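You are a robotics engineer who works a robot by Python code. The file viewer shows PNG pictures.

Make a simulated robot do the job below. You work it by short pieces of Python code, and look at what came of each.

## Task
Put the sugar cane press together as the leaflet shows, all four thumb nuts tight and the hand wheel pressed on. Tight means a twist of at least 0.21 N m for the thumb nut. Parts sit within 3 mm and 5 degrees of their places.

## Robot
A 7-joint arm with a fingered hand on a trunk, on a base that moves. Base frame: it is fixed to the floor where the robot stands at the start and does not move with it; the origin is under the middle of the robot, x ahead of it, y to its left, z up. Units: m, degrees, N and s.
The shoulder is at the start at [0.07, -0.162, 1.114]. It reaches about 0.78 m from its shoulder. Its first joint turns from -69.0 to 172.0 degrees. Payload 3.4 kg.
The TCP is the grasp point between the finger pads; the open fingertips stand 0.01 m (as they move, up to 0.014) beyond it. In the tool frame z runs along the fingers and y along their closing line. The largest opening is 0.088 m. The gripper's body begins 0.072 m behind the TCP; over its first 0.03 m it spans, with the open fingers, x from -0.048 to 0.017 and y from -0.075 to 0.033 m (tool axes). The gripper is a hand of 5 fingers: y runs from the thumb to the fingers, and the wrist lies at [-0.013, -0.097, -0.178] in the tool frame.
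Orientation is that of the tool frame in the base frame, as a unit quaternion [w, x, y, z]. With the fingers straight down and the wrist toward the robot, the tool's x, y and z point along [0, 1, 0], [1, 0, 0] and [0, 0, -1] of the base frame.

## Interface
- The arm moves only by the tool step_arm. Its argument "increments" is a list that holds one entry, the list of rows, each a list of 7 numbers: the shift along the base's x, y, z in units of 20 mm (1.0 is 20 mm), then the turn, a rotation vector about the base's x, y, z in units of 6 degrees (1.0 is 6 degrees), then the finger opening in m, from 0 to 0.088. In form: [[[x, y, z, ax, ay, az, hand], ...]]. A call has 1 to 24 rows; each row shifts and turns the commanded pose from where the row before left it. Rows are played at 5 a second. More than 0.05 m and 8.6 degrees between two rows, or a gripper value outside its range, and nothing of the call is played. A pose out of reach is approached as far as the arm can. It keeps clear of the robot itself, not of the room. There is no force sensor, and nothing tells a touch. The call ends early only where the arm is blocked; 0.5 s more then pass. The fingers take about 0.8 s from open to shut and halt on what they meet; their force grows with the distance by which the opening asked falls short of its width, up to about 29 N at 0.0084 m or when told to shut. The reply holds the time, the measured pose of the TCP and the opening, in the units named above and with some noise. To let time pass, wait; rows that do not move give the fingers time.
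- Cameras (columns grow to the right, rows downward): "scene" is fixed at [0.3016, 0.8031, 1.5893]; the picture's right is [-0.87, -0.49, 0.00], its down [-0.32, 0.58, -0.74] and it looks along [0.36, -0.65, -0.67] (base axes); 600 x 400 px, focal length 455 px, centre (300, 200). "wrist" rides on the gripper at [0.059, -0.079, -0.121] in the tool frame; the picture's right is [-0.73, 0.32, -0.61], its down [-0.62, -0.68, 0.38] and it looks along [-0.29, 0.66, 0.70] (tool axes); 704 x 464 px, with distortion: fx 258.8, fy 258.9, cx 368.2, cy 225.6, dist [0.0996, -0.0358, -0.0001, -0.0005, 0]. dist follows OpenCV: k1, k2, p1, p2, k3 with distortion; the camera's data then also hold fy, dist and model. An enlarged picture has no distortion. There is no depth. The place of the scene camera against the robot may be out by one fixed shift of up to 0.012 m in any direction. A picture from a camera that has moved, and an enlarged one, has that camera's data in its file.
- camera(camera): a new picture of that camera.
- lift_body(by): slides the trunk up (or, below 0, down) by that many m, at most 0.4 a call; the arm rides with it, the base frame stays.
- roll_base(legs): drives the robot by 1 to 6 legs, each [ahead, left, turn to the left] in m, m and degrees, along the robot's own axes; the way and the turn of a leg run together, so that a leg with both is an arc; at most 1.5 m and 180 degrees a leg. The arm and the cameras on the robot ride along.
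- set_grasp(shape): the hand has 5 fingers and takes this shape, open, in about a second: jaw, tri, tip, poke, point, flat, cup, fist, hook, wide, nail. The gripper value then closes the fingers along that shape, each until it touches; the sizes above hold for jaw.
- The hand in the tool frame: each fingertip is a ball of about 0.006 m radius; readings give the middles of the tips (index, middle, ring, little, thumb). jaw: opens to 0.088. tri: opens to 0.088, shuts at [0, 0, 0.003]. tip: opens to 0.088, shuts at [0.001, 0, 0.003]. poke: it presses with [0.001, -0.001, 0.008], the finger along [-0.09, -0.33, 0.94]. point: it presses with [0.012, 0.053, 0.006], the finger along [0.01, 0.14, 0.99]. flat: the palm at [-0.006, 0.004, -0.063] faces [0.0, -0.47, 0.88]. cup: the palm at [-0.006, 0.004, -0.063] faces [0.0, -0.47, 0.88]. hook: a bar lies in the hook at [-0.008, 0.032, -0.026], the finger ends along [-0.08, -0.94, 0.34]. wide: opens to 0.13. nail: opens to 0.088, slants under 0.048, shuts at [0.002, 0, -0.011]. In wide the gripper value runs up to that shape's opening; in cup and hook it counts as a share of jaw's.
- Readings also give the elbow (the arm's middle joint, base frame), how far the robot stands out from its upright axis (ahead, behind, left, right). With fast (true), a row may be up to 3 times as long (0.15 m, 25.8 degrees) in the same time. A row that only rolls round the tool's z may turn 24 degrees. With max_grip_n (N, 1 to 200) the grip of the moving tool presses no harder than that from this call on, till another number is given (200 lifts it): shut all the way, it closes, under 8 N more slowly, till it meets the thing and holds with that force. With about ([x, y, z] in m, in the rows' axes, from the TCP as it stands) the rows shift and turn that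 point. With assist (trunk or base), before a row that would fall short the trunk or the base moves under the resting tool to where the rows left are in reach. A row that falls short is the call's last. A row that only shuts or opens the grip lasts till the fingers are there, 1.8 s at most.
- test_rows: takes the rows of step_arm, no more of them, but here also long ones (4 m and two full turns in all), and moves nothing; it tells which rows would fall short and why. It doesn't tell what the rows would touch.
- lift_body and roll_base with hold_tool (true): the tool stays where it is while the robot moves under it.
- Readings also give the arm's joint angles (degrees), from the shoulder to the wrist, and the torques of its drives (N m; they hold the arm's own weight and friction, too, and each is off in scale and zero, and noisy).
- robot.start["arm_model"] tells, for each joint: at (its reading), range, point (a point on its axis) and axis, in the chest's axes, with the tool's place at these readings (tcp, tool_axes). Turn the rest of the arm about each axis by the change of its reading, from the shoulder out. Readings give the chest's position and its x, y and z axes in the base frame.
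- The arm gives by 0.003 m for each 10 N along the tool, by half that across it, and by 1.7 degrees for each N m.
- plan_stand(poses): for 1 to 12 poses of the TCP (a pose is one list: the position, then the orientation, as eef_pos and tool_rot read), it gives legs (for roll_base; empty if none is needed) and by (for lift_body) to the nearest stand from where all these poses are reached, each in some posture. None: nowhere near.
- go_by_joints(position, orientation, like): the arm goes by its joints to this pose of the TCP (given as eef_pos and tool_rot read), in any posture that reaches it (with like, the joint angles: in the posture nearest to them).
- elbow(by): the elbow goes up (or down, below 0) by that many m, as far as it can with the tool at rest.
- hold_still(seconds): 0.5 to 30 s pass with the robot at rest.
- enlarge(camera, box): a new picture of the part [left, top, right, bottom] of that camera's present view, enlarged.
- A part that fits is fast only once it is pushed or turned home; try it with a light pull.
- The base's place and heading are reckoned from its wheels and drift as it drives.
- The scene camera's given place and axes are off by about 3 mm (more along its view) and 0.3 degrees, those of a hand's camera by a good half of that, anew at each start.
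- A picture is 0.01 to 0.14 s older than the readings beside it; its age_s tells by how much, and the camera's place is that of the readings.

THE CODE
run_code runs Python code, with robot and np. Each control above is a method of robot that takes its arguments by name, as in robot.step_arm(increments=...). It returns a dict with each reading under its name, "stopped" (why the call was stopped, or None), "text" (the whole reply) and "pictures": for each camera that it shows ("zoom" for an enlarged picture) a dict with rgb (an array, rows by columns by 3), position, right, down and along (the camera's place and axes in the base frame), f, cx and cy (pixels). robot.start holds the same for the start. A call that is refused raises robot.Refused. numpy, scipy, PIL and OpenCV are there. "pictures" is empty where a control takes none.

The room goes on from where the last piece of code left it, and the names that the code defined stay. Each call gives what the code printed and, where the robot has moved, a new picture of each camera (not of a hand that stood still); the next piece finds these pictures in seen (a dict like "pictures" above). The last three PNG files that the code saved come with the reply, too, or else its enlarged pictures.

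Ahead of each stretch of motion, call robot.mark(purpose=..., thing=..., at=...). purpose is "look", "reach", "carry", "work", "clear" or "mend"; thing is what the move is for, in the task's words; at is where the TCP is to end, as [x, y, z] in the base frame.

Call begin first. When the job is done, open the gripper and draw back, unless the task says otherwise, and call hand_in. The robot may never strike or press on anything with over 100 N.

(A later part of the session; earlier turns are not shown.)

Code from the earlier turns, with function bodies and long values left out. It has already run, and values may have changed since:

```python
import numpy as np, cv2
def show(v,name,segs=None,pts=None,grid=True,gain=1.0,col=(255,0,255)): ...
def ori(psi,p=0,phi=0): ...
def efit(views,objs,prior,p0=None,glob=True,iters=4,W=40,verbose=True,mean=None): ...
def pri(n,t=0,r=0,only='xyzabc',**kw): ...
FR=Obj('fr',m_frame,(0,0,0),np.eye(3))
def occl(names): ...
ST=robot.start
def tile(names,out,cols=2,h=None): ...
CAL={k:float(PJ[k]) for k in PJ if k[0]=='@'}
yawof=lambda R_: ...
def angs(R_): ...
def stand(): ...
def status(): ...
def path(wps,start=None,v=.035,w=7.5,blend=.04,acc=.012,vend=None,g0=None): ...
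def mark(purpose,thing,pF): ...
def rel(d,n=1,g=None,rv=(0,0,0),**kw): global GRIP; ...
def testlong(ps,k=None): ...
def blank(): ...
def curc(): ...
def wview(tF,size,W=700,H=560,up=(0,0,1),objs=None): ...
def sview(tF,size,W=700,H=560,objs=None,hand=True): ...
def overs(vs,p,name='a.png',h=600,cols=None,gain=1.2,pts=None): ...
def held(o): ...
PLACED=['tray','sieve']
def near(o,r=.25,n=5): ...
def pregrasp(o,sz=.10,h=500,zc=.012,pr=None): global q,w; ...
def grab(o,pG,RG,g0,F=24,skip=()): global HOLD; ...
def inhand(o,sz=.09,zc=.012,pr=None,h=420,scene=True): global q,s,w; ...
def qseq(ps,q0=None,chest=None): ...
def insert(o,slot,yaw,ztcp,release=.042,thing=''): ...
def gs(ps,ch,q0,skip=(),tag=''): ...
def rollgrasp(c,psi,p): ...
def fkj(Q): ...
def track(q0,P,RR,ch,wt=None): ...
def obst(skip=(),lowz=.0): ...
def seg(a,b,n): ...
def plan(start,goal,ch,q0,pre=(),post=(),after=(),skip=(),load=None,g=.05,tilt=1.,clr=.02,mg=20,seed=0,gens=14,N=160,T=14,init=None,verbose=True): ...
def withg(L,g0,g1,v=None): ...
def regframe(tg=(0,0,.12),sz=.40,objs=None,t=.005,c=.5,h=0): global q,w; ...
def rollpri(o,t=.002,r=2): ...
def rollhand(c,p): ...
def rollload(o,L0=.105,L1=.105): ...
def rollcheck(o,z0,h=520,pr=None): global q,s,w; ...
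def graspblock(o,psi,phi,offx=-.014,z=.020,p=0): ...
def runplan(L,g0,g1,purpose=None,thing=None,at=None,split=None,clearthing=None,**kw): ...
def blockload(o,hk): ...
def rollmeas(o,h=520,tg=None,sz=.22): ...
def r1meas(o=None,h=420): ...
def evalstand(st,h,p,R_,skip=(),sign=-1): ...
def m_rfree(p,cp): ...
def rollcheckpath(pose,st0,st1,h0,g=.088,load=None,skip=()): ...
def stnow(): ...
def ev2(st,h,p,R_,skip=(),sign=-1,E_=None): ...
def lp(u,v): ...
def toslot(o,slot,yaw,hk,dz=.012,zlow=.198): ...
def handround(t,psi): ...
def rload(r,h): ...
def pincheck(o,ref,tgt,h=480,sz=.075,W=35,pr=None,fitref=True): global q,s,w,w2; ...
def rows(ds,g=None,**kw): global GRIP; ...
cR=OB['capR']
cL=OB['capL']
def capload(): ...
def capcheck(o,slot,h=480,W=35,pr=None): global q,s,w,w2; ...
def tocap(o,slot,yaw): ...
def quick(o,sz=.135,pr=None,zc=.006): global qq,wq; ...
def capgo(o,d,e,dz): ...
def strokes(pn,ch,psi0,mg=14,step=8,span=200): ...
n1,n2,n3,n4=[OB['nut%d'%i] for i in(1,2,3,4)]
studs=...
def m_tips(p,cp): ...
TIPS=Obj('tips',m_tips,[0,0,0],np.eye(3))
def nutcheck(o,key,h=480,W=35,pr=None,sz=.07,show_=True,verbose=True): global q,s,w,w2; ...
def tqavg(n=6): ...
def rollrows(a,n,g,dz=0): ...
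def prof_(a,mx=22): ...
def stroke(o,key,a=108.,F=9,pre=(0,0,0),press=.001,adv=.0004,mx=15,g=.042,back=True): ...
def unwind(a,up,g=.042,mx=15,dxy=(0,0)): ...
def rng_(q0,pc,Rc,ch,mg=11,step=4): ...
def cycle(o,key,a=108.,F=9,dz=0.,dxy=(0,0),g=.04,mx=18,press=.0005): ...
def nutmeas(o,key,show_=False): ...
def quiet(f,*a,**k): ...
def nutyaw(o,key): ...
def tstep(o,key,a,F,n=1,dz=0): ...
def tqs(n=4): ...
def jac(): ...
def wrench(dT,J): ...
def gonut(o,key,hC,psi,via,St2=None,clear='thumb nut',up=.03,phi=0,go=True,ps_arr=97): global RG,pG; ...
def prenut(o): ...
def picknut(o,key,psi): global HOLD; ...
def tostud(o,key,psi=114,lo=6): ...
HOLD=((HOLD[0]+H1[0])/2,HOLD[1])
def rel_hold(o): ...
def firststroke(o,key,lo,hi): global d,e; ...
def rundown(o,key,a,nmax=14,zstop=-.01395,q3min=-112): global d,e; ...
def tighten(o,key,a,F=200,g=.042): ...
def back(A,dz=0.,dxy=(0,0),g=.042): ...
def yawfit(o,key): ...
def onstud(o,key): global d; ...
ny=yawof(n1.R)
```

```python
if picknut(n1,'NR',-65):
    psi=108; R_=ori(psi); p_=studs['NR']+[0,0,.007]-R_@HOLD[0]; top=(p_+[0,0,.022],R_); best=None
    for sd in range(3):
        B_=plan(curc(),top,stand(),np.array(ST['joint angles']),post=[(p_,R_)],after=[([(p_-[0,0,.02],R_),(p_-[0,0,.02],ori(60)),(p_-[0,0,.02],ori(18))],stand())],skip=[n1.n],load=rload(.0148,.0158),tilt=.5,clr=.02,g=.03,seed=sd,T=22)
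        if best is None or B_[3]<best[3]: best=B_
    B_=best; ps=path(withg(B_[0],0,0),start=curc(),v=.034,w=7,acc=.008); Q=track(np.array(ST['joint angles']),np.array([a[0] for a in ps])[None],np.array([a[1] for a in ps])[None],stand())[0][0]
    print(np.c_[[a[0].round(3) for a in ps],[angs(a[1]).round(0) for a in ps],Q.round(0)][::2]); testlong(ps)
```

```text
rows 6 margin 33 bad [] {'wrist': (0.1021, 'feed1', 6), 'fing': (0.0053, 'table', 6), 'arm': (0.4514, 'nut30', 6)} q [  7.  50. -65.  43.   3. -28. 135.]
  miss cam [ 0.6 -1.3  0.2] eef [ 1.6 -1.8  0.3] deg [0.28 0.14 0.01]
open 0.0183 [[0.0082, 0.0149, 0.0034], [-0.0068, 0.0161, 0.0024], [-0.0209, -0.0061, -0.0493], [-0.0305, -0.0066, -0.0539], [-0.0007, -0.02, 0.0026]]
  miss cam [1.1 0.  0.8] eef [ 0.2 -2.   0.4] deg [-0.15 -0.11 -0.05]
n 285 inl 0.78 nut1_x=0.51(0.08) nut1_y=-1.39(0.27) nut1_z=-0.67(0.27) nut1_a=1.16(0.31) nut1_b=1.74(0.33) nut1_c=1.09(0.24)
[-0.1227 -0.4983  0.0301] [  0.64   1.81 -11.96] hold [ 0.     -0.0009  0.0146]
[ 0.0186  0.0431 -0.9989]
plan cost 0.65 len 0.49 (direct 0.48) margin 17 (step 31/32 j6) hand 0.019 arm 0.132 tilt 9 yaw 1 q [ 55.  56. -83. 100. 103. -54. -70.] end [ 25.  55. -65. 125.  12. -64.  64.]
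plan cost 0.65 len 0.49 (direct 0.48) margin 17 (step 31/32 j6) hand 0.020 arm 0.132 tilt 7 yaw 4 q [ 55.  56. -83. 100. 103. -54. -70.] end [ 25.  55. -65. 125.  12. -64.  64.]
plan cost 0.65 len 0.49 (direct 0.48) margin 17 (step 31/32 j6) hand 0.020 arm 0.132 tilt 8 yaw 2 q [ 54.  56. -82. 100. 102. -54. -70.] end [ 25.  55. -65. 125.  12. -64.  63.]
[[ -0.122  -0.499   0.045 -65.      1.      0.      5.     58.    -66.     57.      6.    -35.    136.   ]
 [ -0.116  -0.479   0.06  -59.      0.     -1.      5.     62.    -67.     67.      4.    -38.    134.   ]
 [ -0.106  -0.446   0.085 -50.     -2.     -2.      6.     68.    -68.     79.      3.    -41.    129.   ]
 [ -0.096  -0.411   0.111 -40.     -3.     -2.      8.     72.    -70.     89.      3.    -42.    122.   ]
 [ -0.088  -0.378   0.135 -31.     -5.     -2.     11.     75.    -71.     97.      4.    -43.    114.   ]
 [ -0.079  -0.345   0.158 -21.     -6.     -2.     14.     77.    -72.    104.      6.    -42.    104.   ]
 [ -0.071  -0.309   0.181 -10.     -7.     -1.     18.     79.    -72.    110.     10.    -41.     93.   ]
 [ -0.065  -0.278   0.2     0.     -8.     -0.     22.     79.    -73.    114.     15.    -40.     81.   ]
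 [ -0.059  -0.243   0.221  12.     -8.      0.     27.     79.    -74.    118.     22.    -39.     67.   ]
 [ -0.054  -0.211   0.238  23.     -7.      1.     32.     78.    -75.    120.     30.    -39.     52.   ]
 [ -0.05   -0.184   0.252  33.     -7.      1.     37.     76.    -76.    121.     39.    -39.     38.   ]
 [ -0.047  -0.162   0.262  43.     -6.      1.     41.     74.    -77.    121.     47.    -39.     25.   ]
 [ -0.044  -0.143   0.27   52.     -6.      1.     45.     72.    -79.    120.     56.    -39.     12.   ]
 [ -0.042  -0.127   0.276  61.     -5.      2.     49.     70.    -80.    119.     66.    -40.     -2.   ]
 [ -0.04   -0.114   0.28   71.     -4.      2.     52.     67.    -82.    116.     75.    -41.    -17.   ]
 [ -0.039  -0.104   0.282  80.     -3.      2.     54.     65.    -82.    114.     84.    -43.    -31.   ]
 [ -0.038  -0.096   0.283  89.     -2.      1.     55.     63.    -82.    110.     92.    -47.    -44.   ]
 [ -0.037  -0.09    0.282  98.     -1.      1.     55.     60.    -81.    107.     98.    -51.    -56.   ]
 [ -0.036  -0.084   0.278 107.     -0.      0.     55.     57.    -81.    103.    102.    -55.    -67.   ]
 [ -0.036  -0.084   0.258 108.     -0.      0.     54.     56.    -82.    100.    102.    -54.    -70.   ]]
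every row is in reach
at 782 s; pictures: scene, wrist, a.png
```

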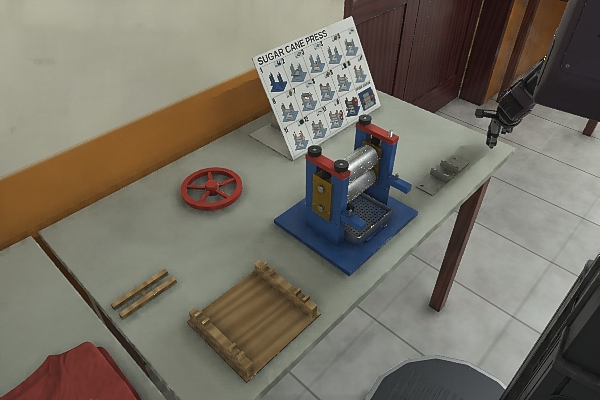

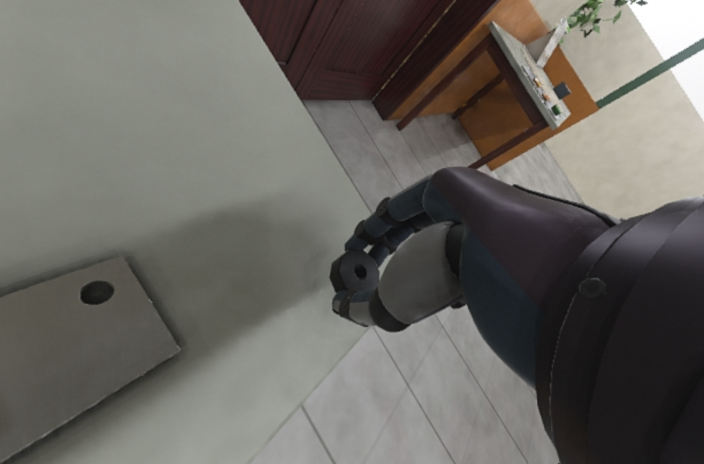

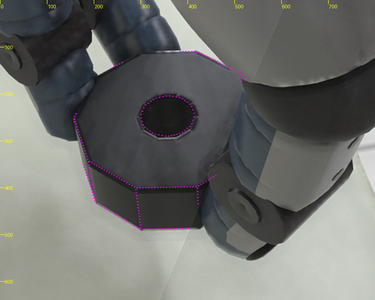

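```python
if runplan(B_[0],0,0,v=.036,w=8,acc=.009,blend=.015):
    held(n1); d=nutcheck(n1,'NR',h=420); print(rel_hold(n1))
    if np.hypot(*d[:2])<.005 and d[2]>.004: print(onstud(n1,'NR')); status(); pc,Rc=curc(); print(rng_(np.array(ST['joint angles']),pc,Rc,stand()))
```

```text
margin  22@20/35 j4 step  9 q4min  57  [ 60.  56. -91. 100. 106. -50. -71.]
t 790.7 tcp [-0.0359 -0.0843  0.2571] ang [107.88   0.12   0.11] open 0.0189 q [53.2, 56.0, -81.3, 100.7, 101.7, -54.1, -69.8] elbow [-0.161 -0.356  0.525] chest [-0.44   0.007  0.641] 8.0 stopped None
n 2229 inl 0.77 @r_x=0.14(0.10) @r_y=-0.91(0.14) @r_z=1.22(0.20) @r_a=0.07(0.03) @r_b=0.00(0.04) @r_c=-0.18(0.04) @q_x=-0.17(0.21) @q_y=0.11(0.36) @q_z=-0.12(0.28) nut1_x=0.36(0.08) nut1_y=-0.54(0.13) nut1_z=0.63(0.13) nut1_a=1.34(0.30) nut1_b=0.37(0.30) nut1_c=-2.59(0.27)
nut [ 0.49 -1.88  7.14] axis [-1.19  0.67] yaw 158.3 tips [[7.2, 15.1, 3.2], [-7.2, 15.6, 2.7], [0.3, -20.6, 2.3]]
(array([-0.    , -0.0006,  0.0153]), array([-0.0358, -0.0861,  0.2593]))
reg: tcp moved [ 0.4 -0.9  1.3] tilt 0.07 0.0 yaw -0.18
nut [-1.1   0.09  2.94] axis [-1.29  0.69] yaw 160.6 tips [[7.2, 15.3, 4.1], [-7.2, 15.6, 2.7], [0.7, -19.2, 3.5]]
reg: tcp moved [-0.1 -0.7 -1.3] tilt 0.14 -0.07 yaw -0.06
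nut [-0.41  0.21  1.24] axis [-2.01  1.1 ] yaw 160.1 tips [[6.0, 14.1, 4.1], [-7.2, 15.6, 2.7], [1.3, -20.3, 2.7]]
reg: tcp moved [0.  1.2 0.6] tilt 0.12 -0.09 yaw 0.0
F [ 0.1 -0.  -0.  -0.  -0.  -0.1]
nut [-0.16 -0.7  -4.4 ] axis [-2.22  0.76] yaw 157.7 tips [[6.0, 14.1, 4.1], [-7.2, 15.6, 2.7], [1.3, -20.3, 2.7]]
reg: tcp moved [-0.9 -0.4  0.2] tilt 0.16 -0.02 yaw 0.02
F [-0.3 -0.6  1.1 -0.  -0.   0. ]
nut [  0.18  -0.7  -10.05] axis [-0.92 -0.25] yaw 156.7 tips [[6.0, 14.1, 4.1], [-7.2, 15.6, 2.7], [-0.4, -19.7, 2.6]]
True
t 794.3 tcp [-0.0377 -0.0843  0.2421] ang [107.55   0.23   0.11] open 0.0185 q [52.7, 54.8, -83.4, 98.3, 102.1, -52.0, -71.9] elbow [-0.157 -0.351  0.52 ] chest [-0.44   0.007  0.641] 7.8 stopped None
[(24, np.float64(1.1916601229804051), np.float64(52.0)), (-92, np.float64(2.1651025668678745), np.float64(32.15323677325773))]
at 794 s; pictures: scene, wrist, a.png
```

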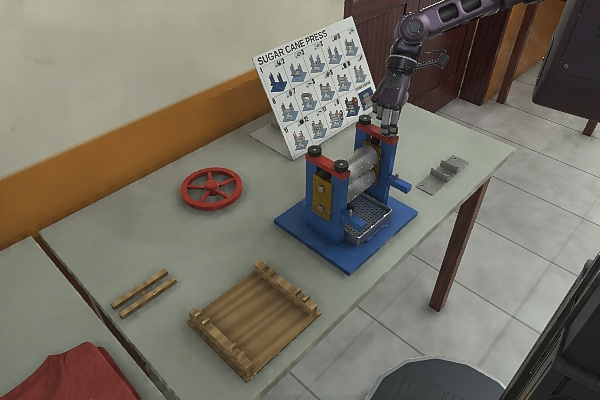

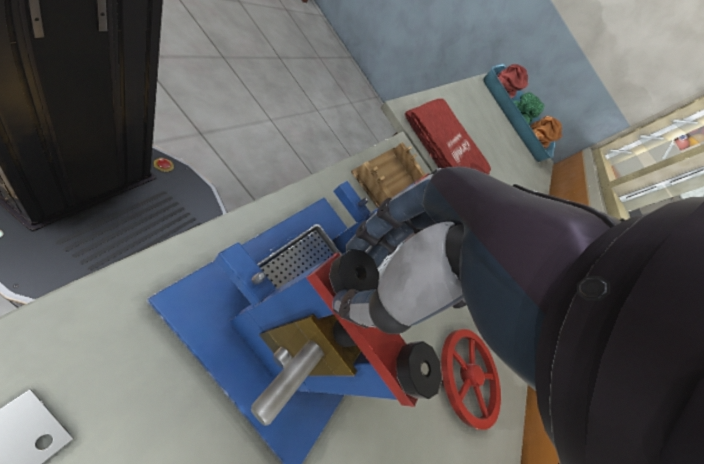

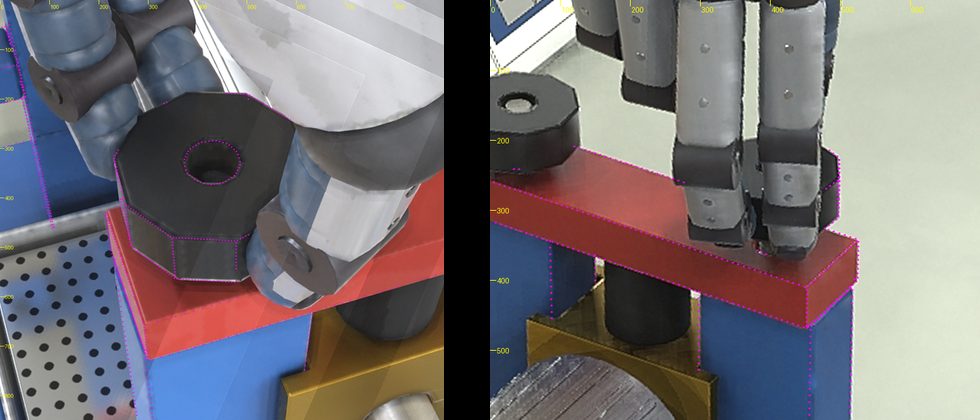

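```python
import inspect
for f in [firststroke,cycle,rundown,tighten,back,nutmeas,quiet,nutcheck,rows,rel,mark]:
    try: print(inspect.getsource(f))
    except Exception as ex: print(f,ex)
blank()
```

```text
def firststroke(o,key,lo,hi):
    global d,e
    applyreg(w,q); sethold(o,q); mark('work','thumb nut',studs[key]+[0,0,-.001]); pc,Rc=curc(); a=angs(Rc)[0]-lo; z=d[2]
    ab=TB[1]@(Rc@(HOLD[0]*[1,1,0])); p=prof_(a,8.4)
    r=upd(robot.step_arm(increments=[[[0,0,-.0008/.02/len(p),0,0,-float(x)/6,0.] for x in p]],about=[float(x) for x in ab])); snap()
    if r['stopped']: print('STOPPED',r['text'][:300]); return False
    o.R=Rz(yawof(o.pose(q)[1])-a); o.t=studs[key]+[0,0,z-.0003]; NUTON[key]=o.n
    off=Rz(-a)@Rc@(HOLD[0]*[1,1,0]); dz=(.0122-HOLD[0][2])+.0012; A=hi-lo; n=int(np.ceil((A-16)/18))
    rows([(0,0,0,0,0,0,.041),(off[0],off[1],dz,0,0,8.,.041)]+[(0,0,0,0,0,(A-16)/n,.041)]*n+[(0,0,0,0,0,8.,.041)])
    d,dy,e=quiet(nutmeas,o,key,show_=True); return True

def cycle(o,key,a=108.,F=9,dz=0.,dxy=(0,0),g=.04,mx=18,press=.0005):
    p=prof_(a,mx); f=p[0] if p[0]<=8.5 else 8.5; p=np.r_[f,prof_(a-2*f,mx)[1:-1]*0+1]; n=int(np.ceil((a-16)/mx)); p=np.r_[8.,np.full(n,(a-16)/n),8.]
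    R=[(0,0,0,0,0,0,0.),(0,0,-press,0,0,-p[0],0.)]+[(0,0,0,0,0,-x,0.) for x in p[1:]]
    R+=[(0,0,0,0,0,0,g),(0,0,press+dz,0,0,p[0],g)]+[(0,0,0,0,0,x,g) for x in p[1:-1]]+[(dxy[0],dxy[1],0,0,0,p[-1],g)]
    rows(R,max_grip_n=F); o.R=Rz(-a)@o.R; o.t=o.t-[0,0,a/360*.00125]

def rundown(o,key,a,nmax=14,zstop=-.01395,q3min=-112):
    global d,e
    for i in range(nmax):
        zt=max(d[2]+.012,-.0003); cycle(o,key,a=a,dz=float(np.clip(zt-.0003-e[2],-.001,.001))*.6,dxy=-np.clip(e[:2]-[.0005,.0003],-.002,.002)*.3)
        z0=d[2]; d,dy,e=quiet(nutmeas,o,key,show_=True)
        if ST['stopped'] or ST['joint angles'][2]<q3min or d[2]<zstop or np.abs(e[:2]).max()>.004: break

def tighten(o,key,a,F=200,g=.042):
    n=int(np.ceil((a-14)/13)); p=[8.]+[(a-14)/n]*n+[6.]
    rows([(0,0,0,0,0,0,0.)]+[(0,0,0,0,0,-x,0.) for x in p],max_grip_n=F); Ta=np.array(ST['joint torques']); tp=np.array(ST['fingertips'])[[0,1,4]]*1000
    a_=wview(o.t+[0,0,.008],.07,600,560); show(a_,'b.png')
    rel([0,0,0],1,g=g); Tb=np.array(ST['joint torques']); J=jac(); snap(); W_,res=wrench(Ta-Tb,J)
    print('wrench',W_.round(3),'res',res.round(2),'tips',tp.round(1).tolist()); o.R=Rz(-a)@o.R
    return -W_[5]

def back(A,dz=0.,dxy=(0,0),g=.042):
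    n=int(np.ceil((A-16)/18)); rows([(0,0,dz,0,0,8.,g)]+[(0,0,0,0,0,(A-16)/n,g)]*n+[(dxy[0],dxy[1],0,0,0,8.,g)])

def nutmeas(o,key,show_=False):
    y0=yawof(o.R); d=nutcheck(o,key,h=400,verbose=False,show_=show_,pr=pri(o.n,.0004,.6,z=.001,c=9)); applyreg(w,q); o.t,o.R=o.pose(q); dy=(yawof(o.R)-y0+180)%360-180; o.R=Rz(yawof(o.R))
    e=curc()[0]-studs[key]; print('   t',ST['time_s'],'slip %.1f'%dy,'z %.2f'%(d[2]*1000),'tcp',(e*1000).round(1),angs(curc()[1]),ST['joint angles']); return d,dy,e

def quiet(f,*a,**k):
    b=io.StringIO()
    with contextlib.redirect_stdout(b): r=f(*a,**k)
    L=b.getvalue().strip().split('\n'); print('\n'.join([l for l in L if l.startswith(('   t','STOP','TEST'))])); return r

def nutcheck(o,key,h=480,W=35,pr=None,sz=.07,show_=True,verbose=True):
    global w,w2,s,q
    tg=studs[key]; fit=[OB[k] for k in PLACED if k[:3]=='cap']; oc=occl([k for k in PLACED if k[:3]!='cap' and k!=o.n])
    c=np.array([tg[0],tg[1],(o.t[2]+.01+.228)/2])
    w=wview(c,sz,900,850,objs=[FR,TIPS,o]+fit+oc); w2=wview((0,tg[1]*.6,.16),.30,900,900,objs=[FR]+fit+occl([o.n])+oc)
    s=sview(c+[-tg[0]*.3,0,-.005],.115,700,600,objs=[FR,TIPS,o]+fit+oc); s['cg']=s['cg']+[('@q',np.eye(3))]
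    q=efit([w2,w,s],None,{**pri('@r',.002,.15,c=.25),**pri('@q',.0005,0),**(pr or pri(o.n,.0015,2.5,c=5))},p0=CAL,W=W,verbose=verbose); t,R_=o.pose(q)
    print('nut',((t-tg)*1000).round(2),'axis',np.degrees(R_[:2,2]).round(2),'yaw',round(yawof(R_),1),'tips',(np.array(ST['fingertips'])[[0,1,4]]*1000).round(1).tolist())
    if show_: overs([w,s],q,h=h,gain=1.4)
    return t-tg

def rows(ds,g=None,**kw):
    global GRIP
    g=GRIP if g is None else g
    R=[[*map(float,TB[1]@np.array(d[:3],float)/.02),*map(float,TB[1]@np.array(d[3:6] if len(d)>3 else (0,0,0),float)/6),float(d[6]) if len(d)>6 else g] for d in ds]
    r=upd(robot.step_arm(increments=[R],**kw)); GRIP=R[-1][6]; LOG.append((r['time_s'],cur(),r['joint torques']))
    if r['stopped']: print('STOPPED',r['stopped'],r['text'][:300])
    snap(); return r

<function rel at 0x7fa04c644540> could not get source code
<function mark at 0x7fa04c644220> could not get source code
at 794 s; pictures: z.png
```

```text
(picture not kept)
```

```python
print(d, angs(curc()[1]))
firststroke(n1,'NR',16,131)
```

```text
[ 0.0002 -0.0007 -0.0101] [107.6    0.27   0.14]
reg: tcp moved [-0.2 -0.2 -0.6] tilt -0.03 -0.06 yaw 0.01
   t 800.0 slip 2.9 z -10.47 tcp [0.9 0.  2.4] [131.17   0.4   -0.01] [57.8, 48.1, -87.6, 89.5, 108.2, -66.0, -94.4]
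at 800 s; pictures: scene, wrist, a.png
```

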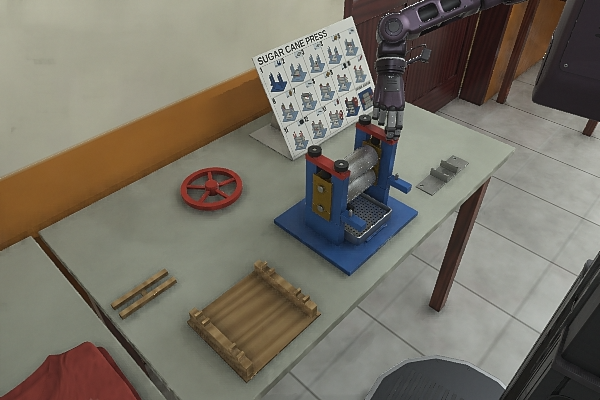

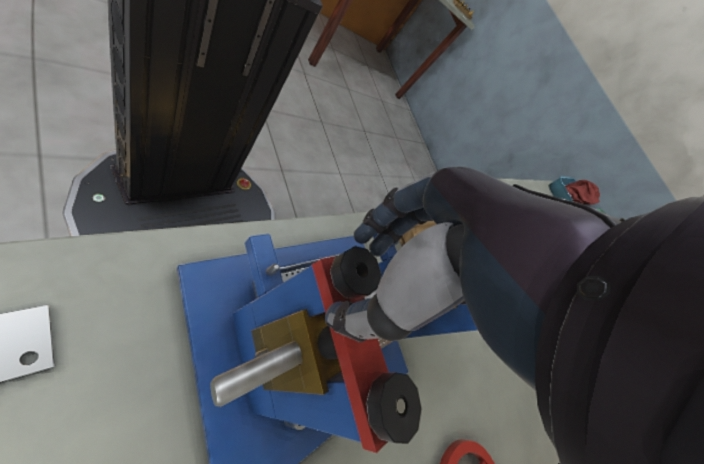

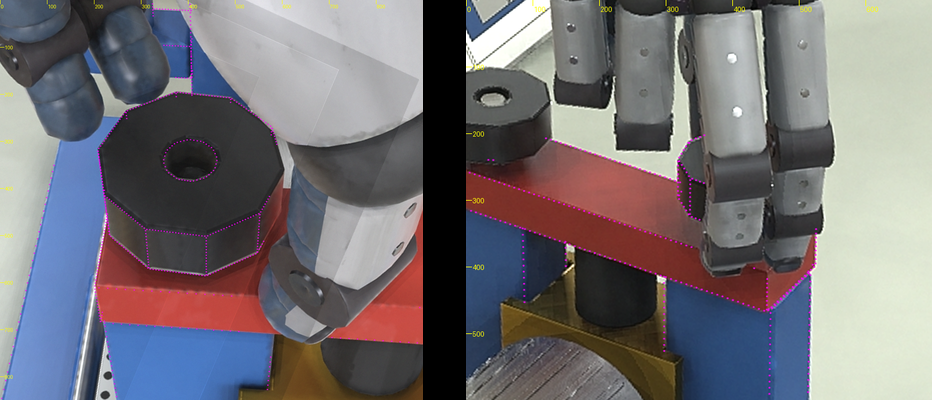

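```python
rundown(n1,'NR',115,nmax=6,zstop=-.01425)
```

```text
t 805.6 slip 3.4 z -10.96 tcp [ 0.8 -0.9  2.1] [131.01   0.24  -0.2 ] [60.1, 48.4, -90.8, 90.0, 109.7, -64.4, -94.5]
   t 811.2 slip 3.8 z -11.30 tcp [1.1 0.4 0.9] [131.19   0.54  -0.2 ] [60.0, 48.0, -91.1, 89.3, 110.2, -64.3, -95.4]
   t 816.7 slip 3.6 z -11.68 tcp [0.5 0.4 0.8] [130.83   0.38  -0.19] [60.3, 48.2, -91.5, 89.7, 110.1, -63.8, -94.8]
   t 822.5 slip 4.9 z -12.05 tcp [ 0.5 -1.   0.4] [130.89   0.22  -0.16] [60.3, 48.1, -91.8, 89.4, 110.1, -63.6, -95.0]
   t 828.1 slip 4.6 z -12.41 tcp [ 1.3  0.7 -0.3] [130.75   0.48  -0.19] [57.5, 47.9, -87.6, 89.0, 108.2, -65.5, -94.5]
   t 833.7 slip 4.5 z -12.86 tcp [0.1 0.1 0.3] [131.19   0.28  -0.17] [58.4, 48.0, -89.0, 89.3, 108.7, -65.1, -94.7]
at 834 s; pictures: scene, wrist, a.png
```

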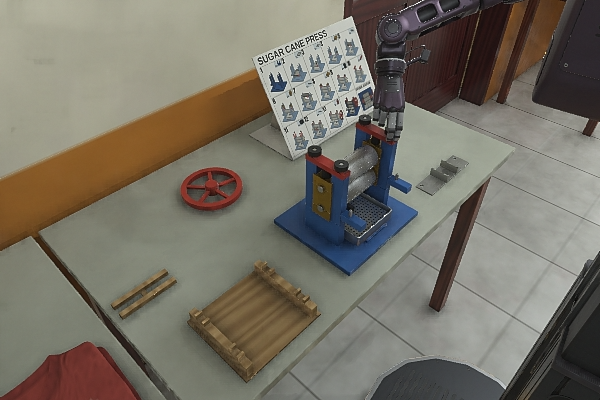

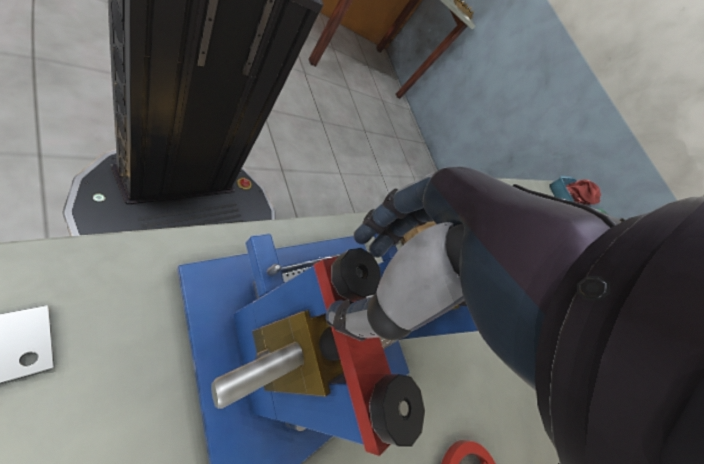

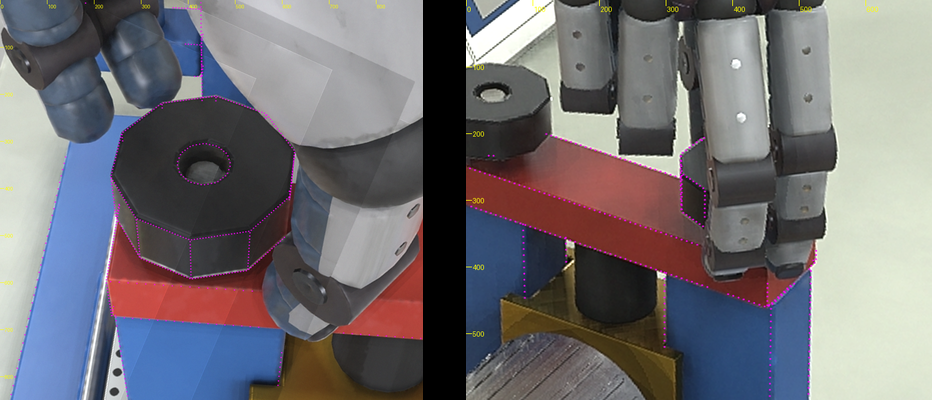

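```python
rundown(n1,'NR',115,nmax=5,zstop=-.01420)
```

```text
t 839.1 slip 9.2 z -13.24 tcp [0.6 0.4 0.3] [130.79   0.48  -0.23] [59.5, 48.2, -90.4, 89.6, 109.6, -64.2, -94.7]
   t 844.7 slip 5.9 z -13.49 tcp [ 0.8  1.  -1.3] [131.09   0.53   0.17] [59.2, 47.5, -90.4, 88.5, 109.6, -64.6, -95.2]
   t 850.2 slip 6.3 z -13.98 tcp [ 0.1 -0.6 -0.4] [130.96   0.44  -0.14] [58.9, 48.1, -89.8, 89.3, 109.3, -64.6, -95.0]
   t 856.2 slip 3.5 z -14.36 tcp [ 0.6  0.5 -0.8] [131.21   0.57  -0.19] [59.9, 47.8, -91.5, 88.9, 110.3, -63.9, -95.7]
at 856 s; pictures: scene, wrist, a.png
```

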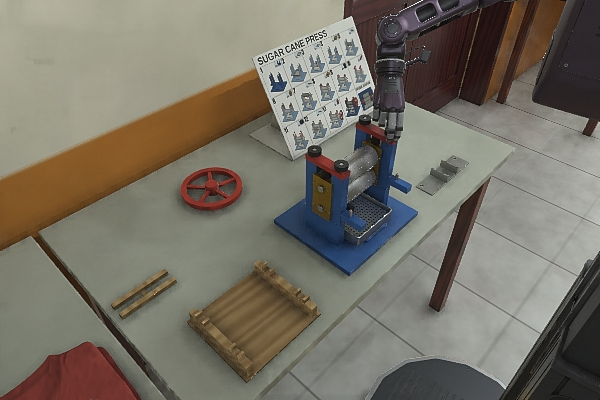

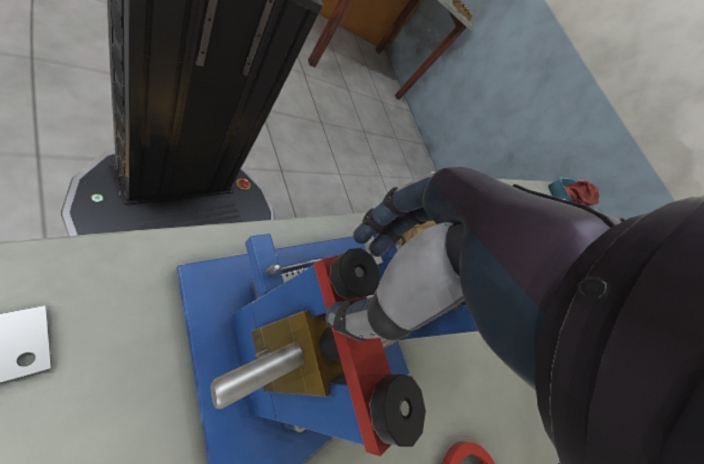

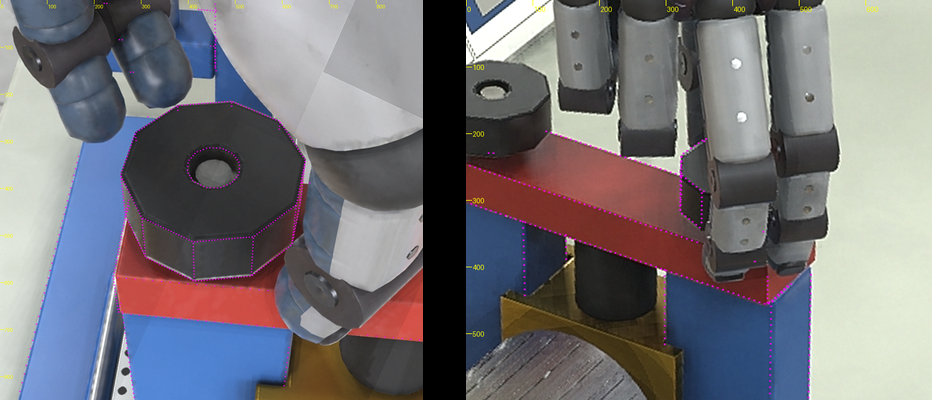

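```python
tw=tighten(n1,'NR',110,F=24); print('twist',tw)
d,dy,e=quiet(nutmeas,n1,'NR',show_=True)
```

```text
wrench [-2.699  2.261  1.357 -0.014  0.005 -0.032] res [-0.49 -0.33  0.34  0.01  0.01 -0.02 -0.  ] tips [[6.4, 16.4, 3.2], [-9.1, 14.4, 2.8], [-1.5, -16.8, 2.6]]
twist 0.032390403566632045
   t 861.0 slip 1.2 z -14.83 tcp [-1.5 -0.3 -0.8] [21.24  0.22  0.3 ] [27.3, 56.3, -68.7, 124.1, 11.7, -60.2, 63.1]
at 861 s; pictures: scene, wrist, b.png, a.png
```

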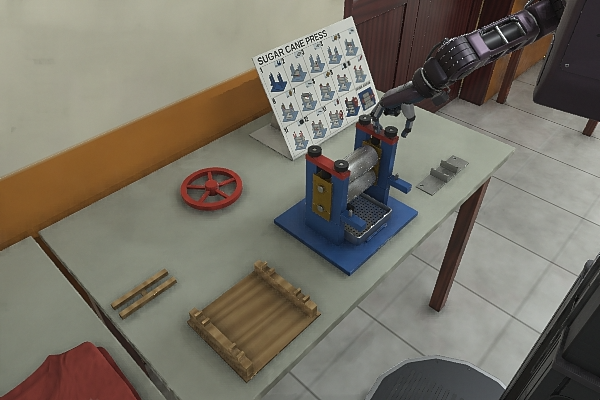

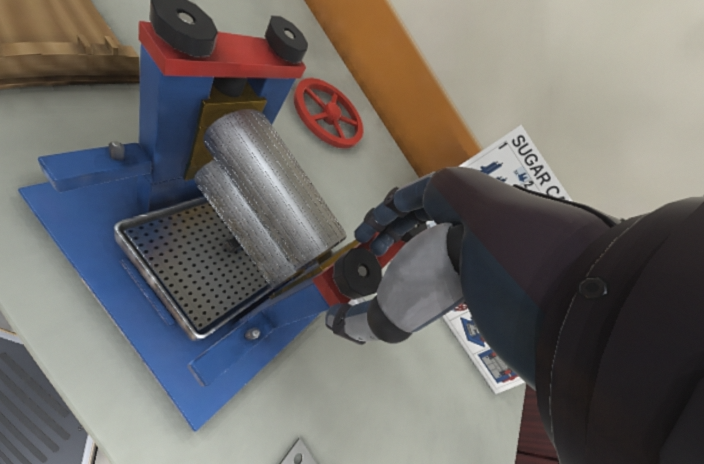

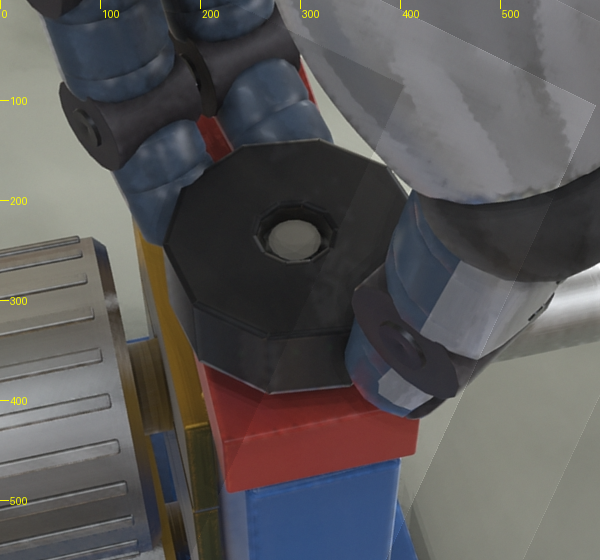

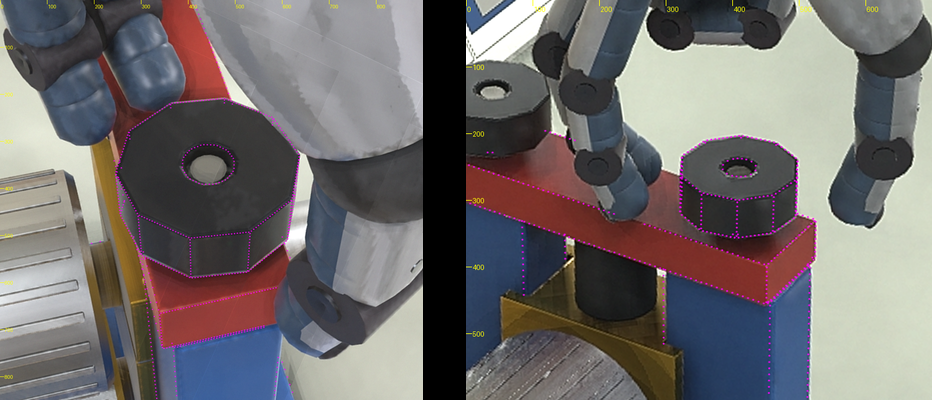

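```python
back(110,dxy=(.0004,0))
tw=tighten(n1,'NR',110,F=24); print('twist',tw)
d,dy,e=quiet(nutmeas,n1,'NR',show_=True)
```

```text
wrench [-1.638  1.502  2.316 -0.044 -0.025 -0.082] res [-0.52 -0.59  0.18  0.14 -0.03 -0.05 -0.  ] tips [[7.0, 15.2, 3.7], [-8.7, 14.9, 4.5], [-1.6, -17.6, 2.0]]
twist 0.08158314290286131
   t 868.3 slip 2.2 z -15.11 tcp [-1.3  0.5 -0.6] [21.34 -0.01  0.32] [31.6, 56.9, -73.8, 124.1, 11.7, -59.9, 65.8]
at 868 s; pictures: scene, wrist, b.png, a.png
```

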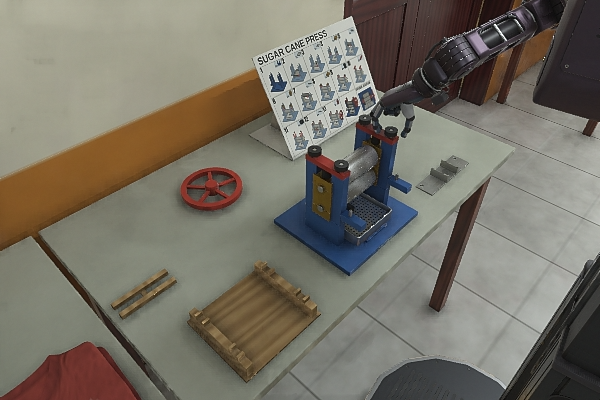

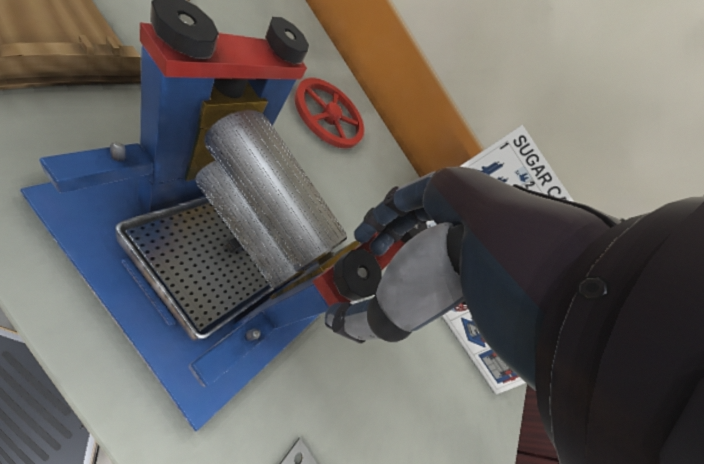

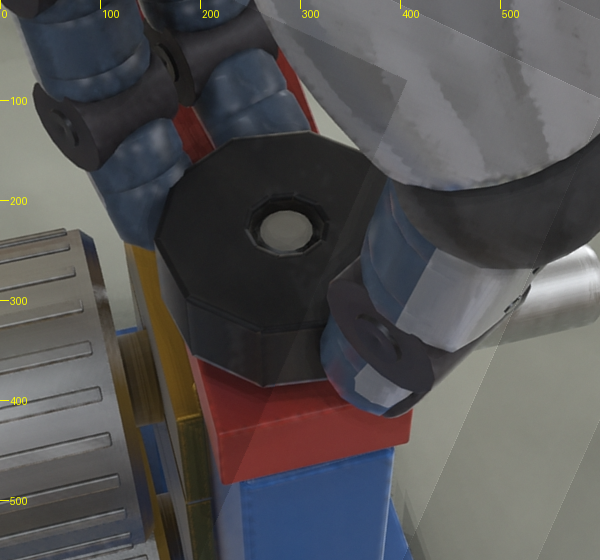

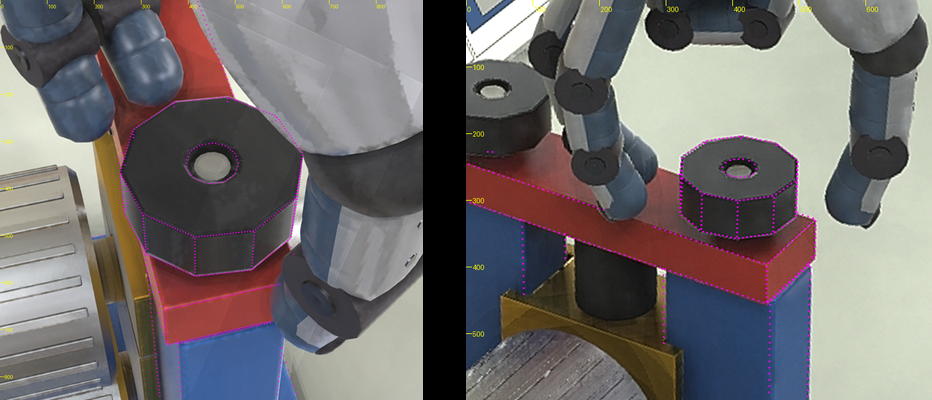

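```python
print([(o.n,((o.t[2]-.2369)*1000).round(2)) for o in (n1,n2,n3,n4)])
back(110,dxy=(.0002,0))
tw=tighten(n1,'NR',110,F=24); print('twist',tw)
d,dy,e=quiet(nutmeas,n1,'NR',show_=True)
```

```text
[('nut1', np.float64(-15.13)), ('nut2', np.float64(-14.63)), ('nut3', np.float64(-14.6)), ('nut4', np.float64(-14.77))]
wrench [-0.711 -0.105  1.999 -0.003  0.008 -0.272] res [ 0.53  0.   -0.22 -0.02  0.01 -0.    0.  ] tips [[5.5, 14.2, 3.5], [-9.9, 14.5, 3.1], [-5.5, -19.1, 1.8]]
twist 0.272048933777335
   t 876.1 slip 8.2 z -15.23 tcp [-1.   0.3 -1. ] [21.08  0.07 -0.05] [34.7, 57.1, -77.7, 124.0, 10.9, -60.0, 68.4]
at 876 s; pictures: scene, wrist, b.png, a.png
```

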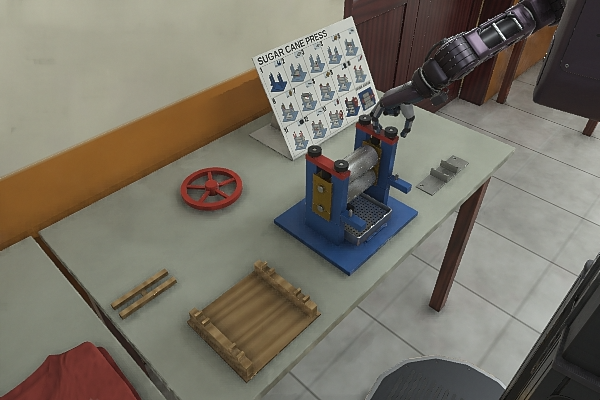

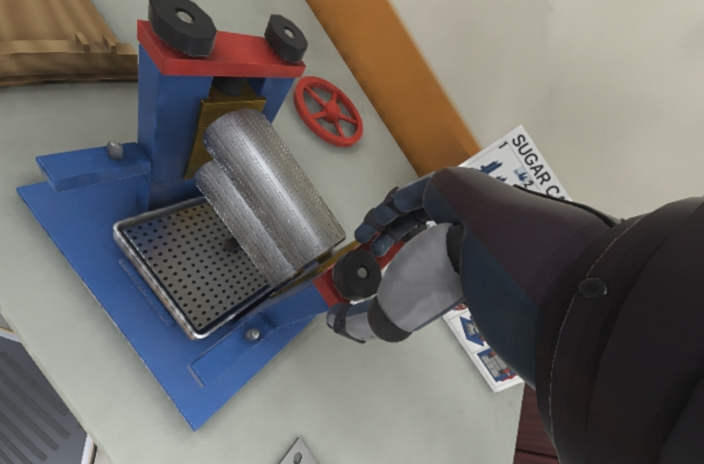

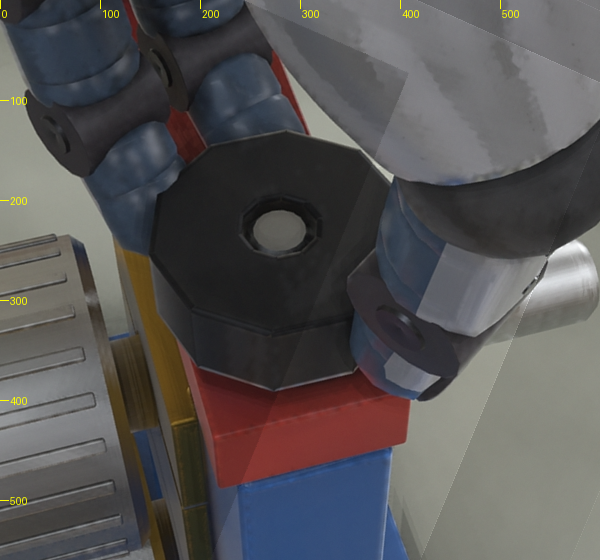

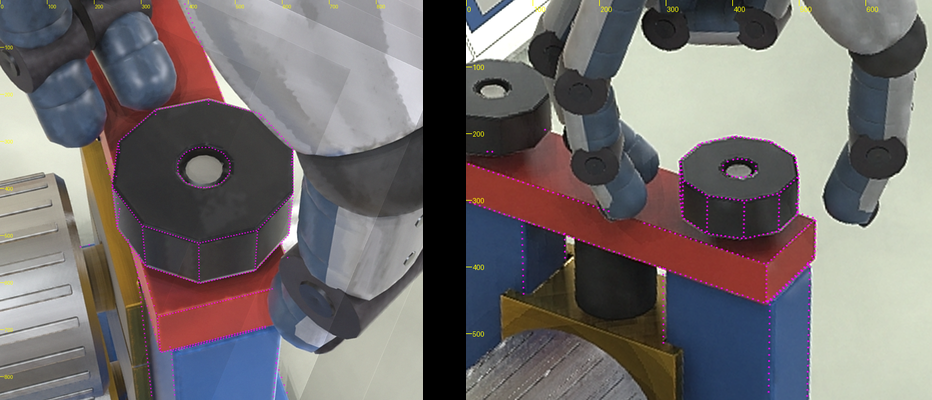

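```python
back(62,dz=.0004)
tw=tighten(n1,'NR',60,F=27); print('twist',tw)
d,dy,e=quiet(nutmeas,n1,'NR',show_=True)
```

```text
wrench [-3.565  5.75   1.938 -0.063 -0.019 -0.298] res [ 0.61 -0.73 -0.34  0.15 -0.02 -0.06 -0.  ] tips [[1.1, 14.6, 2.9], [-12.3, 6.7, 0.8], [-4.6, -16.4, 0.9]]
twist 0.29771043085700527
   t 882.0 slip -3.2 z -15.14 tcp [-0.9  0.5 -0.5] [23.21  0.11 -0.04] [37.6, 57.9, -81.1, 123.7, 11.4, -57.7, 68.1]
at 882 s; pictures: scene, wrist, b.png, a.png
```

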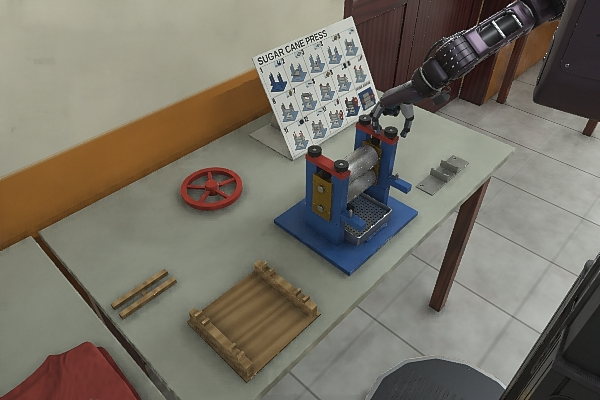

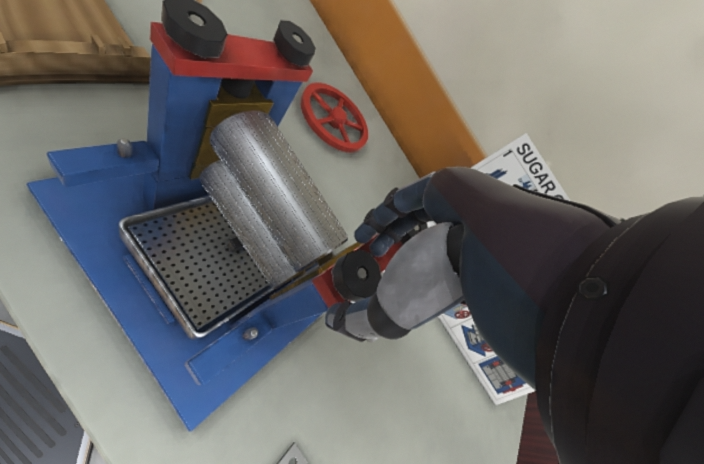

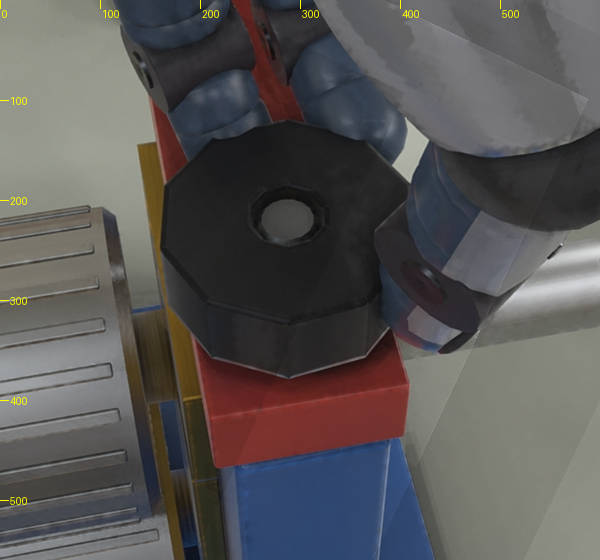

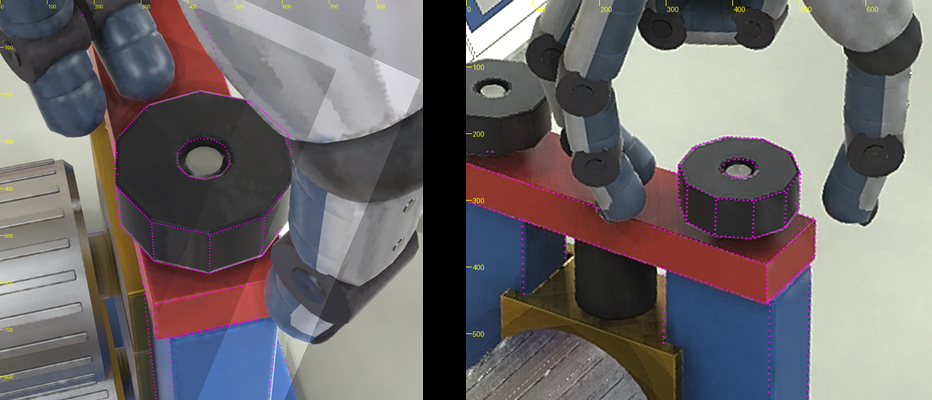

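```python
PLACED.append('nut1'); print(PLACED)
sa=sview((0.036,-.0847,.228),.06,700,600); sb=sview((-0.036,-.0847,.228),.06,700,600); sc_=sview((0.036,.0847,.228),.06,700,600); sd=sview((-0.036,.0847,.228),.06,700,600)
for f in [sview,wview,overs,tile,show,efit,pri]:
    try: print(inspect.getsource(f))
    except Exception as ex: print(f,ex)
```

```text
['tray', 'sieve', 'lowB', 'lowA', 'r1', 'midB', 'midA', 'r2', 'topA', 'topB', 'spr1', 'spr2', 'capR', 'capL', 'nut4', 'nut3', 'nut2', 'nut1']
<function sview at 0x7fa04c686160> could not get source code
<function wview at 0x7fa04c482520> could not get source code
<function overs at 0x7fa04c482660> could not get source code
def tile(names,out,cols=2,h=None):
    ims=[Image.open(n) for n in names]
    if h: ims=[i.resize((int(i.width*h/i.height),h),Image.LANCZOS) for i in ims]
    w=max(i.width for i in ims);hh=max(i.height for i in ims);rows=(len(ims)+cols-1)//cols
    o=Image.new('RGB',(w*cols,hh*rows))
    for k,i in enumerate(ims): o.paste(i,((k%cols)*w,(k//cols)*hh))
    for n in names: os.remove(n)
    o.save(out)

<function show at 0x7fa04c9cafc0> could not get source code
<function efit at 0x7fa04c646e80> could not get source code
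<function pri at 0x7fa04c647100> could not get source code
at 882 s; pictures: 3719_zoom.png, 3720_zoom.png, 3721_zoom.png
```

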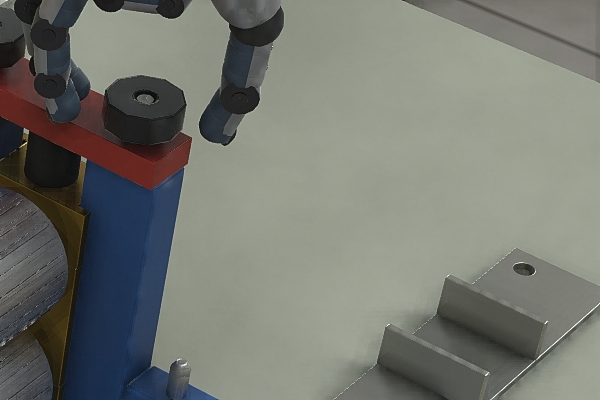

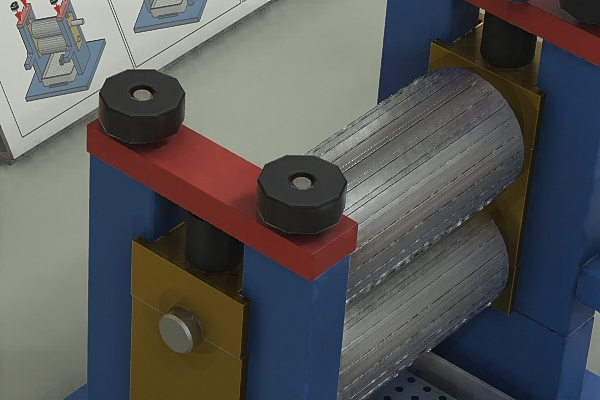

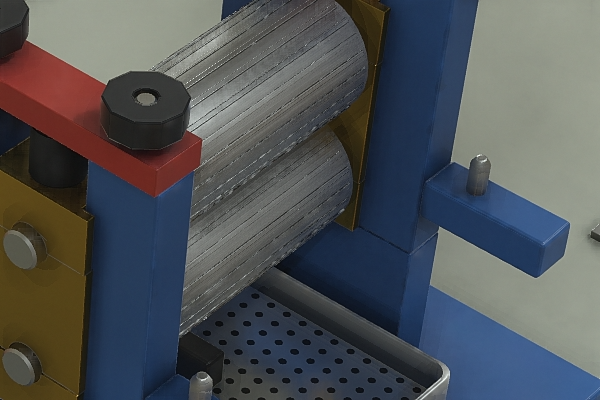

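```python
import glob,os
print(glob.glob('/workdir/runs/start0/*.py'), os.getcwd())
for k,o in (('NR',n1),('FR',n2),('NL',n3),('FL',n4)):
    print(k,studs.get(k),o.t.round(4))
print(cL.t,cR.t)
sA=sview((0,-.0847,.222),.115,900,700,objs=[FR,TIPS,n1,n2,cR]); sB=sview((0,.0847,.222),.115,900,700,objs=[FR,n3,n4,cL])
for s_ in (sA,sB): s_['cg']=s_['cg']+[('@q',np.eye(3))]
wA=wview((0,.0847,.2),.14,900,800,objs=[FR,n3,n4,cL]+occl(['nut3','nut4','capL']))
wB=wview((-.03,-.0847,.215),.09,900,800,objs=[FR,TIPS,n1,cR]+occl(['nut1','capR']))
pr={**pri('@r',.002,.15,c=.25),**pri('@q',.0005,0)}
for o in (n1,n2,n3,n4): pr.update(pri(o.n,.0004,.6,z=.001,c=9))
for o in (cL,cR): pr.update(pri(o.n,.0005,.6,z=.001,c=1))
qq=efit([sA,sB,wA,wB],None,pr,p0=CAL,W=35)
for o in (n1,n2,n3,n4,cL,cR):
    t,R_=o.pose(qq); print(o.n,(t*1000).round(2),np.degrees(R_[:2,2]).round(2))
overs([sA,sB],qq,h=600,gain=1.5)
```

```text
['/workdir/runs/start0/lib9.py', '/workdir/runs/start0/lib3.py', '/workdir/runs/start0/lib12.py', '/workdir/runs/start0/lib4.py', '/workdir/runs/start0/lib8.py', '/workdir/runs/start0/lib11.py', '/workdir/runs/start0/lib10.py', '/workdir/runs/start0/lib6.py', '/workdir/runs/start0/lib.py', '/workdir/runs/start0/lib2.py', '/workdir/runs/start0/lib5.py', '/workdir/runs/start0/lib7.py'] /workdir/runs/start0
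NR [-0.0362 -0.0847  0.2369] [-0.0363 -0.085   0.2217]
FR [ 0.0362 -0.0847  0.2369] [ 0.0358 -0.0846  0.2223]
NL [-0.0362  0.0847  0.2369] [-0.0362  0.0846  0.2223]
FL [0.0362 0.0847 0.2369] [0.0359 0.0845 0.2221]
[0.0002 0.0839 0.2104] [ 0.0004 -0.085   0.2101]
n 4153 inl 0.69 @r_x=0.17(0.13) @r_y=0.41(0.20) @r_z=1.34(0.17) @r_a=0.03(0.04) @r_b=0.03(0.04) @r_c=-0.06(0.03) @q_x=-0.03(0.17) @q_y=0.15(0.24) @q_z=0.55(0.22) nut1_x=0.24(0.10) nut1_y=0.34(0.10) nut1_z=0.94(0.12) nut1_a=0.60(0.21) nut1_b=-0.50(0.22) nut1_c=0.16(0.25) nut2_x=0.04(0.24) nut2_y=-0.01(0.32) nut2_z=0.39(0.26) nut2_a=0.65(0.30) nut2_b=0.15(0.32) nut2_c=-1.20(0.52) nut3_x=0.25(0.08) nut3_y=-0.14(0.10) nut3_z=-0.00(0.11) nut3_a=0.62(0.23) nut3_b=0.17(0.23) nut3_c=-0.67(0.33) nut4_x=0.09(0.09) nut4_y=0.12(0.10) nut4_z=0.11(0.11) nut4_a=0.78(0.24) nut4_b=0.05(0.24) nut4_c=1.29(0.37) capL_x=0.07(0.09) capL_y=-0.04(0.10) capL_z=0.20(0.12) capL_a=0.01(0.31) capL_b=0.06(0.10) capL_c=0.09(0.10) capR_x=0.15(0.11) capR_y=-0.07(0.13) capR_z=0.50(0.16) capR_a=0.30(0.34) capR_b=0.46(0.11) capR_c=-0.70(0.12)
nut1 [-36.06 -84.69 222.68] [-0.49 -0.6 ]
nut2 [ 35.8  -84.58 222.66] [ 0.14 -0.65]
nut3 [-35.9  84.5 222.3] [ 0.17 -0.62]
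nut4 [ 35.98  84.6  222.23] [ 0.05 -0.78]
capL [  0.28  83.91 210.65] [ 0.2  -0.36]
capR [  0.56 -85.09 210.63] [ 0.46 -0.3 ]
at 882 s; pictures: a.png
```

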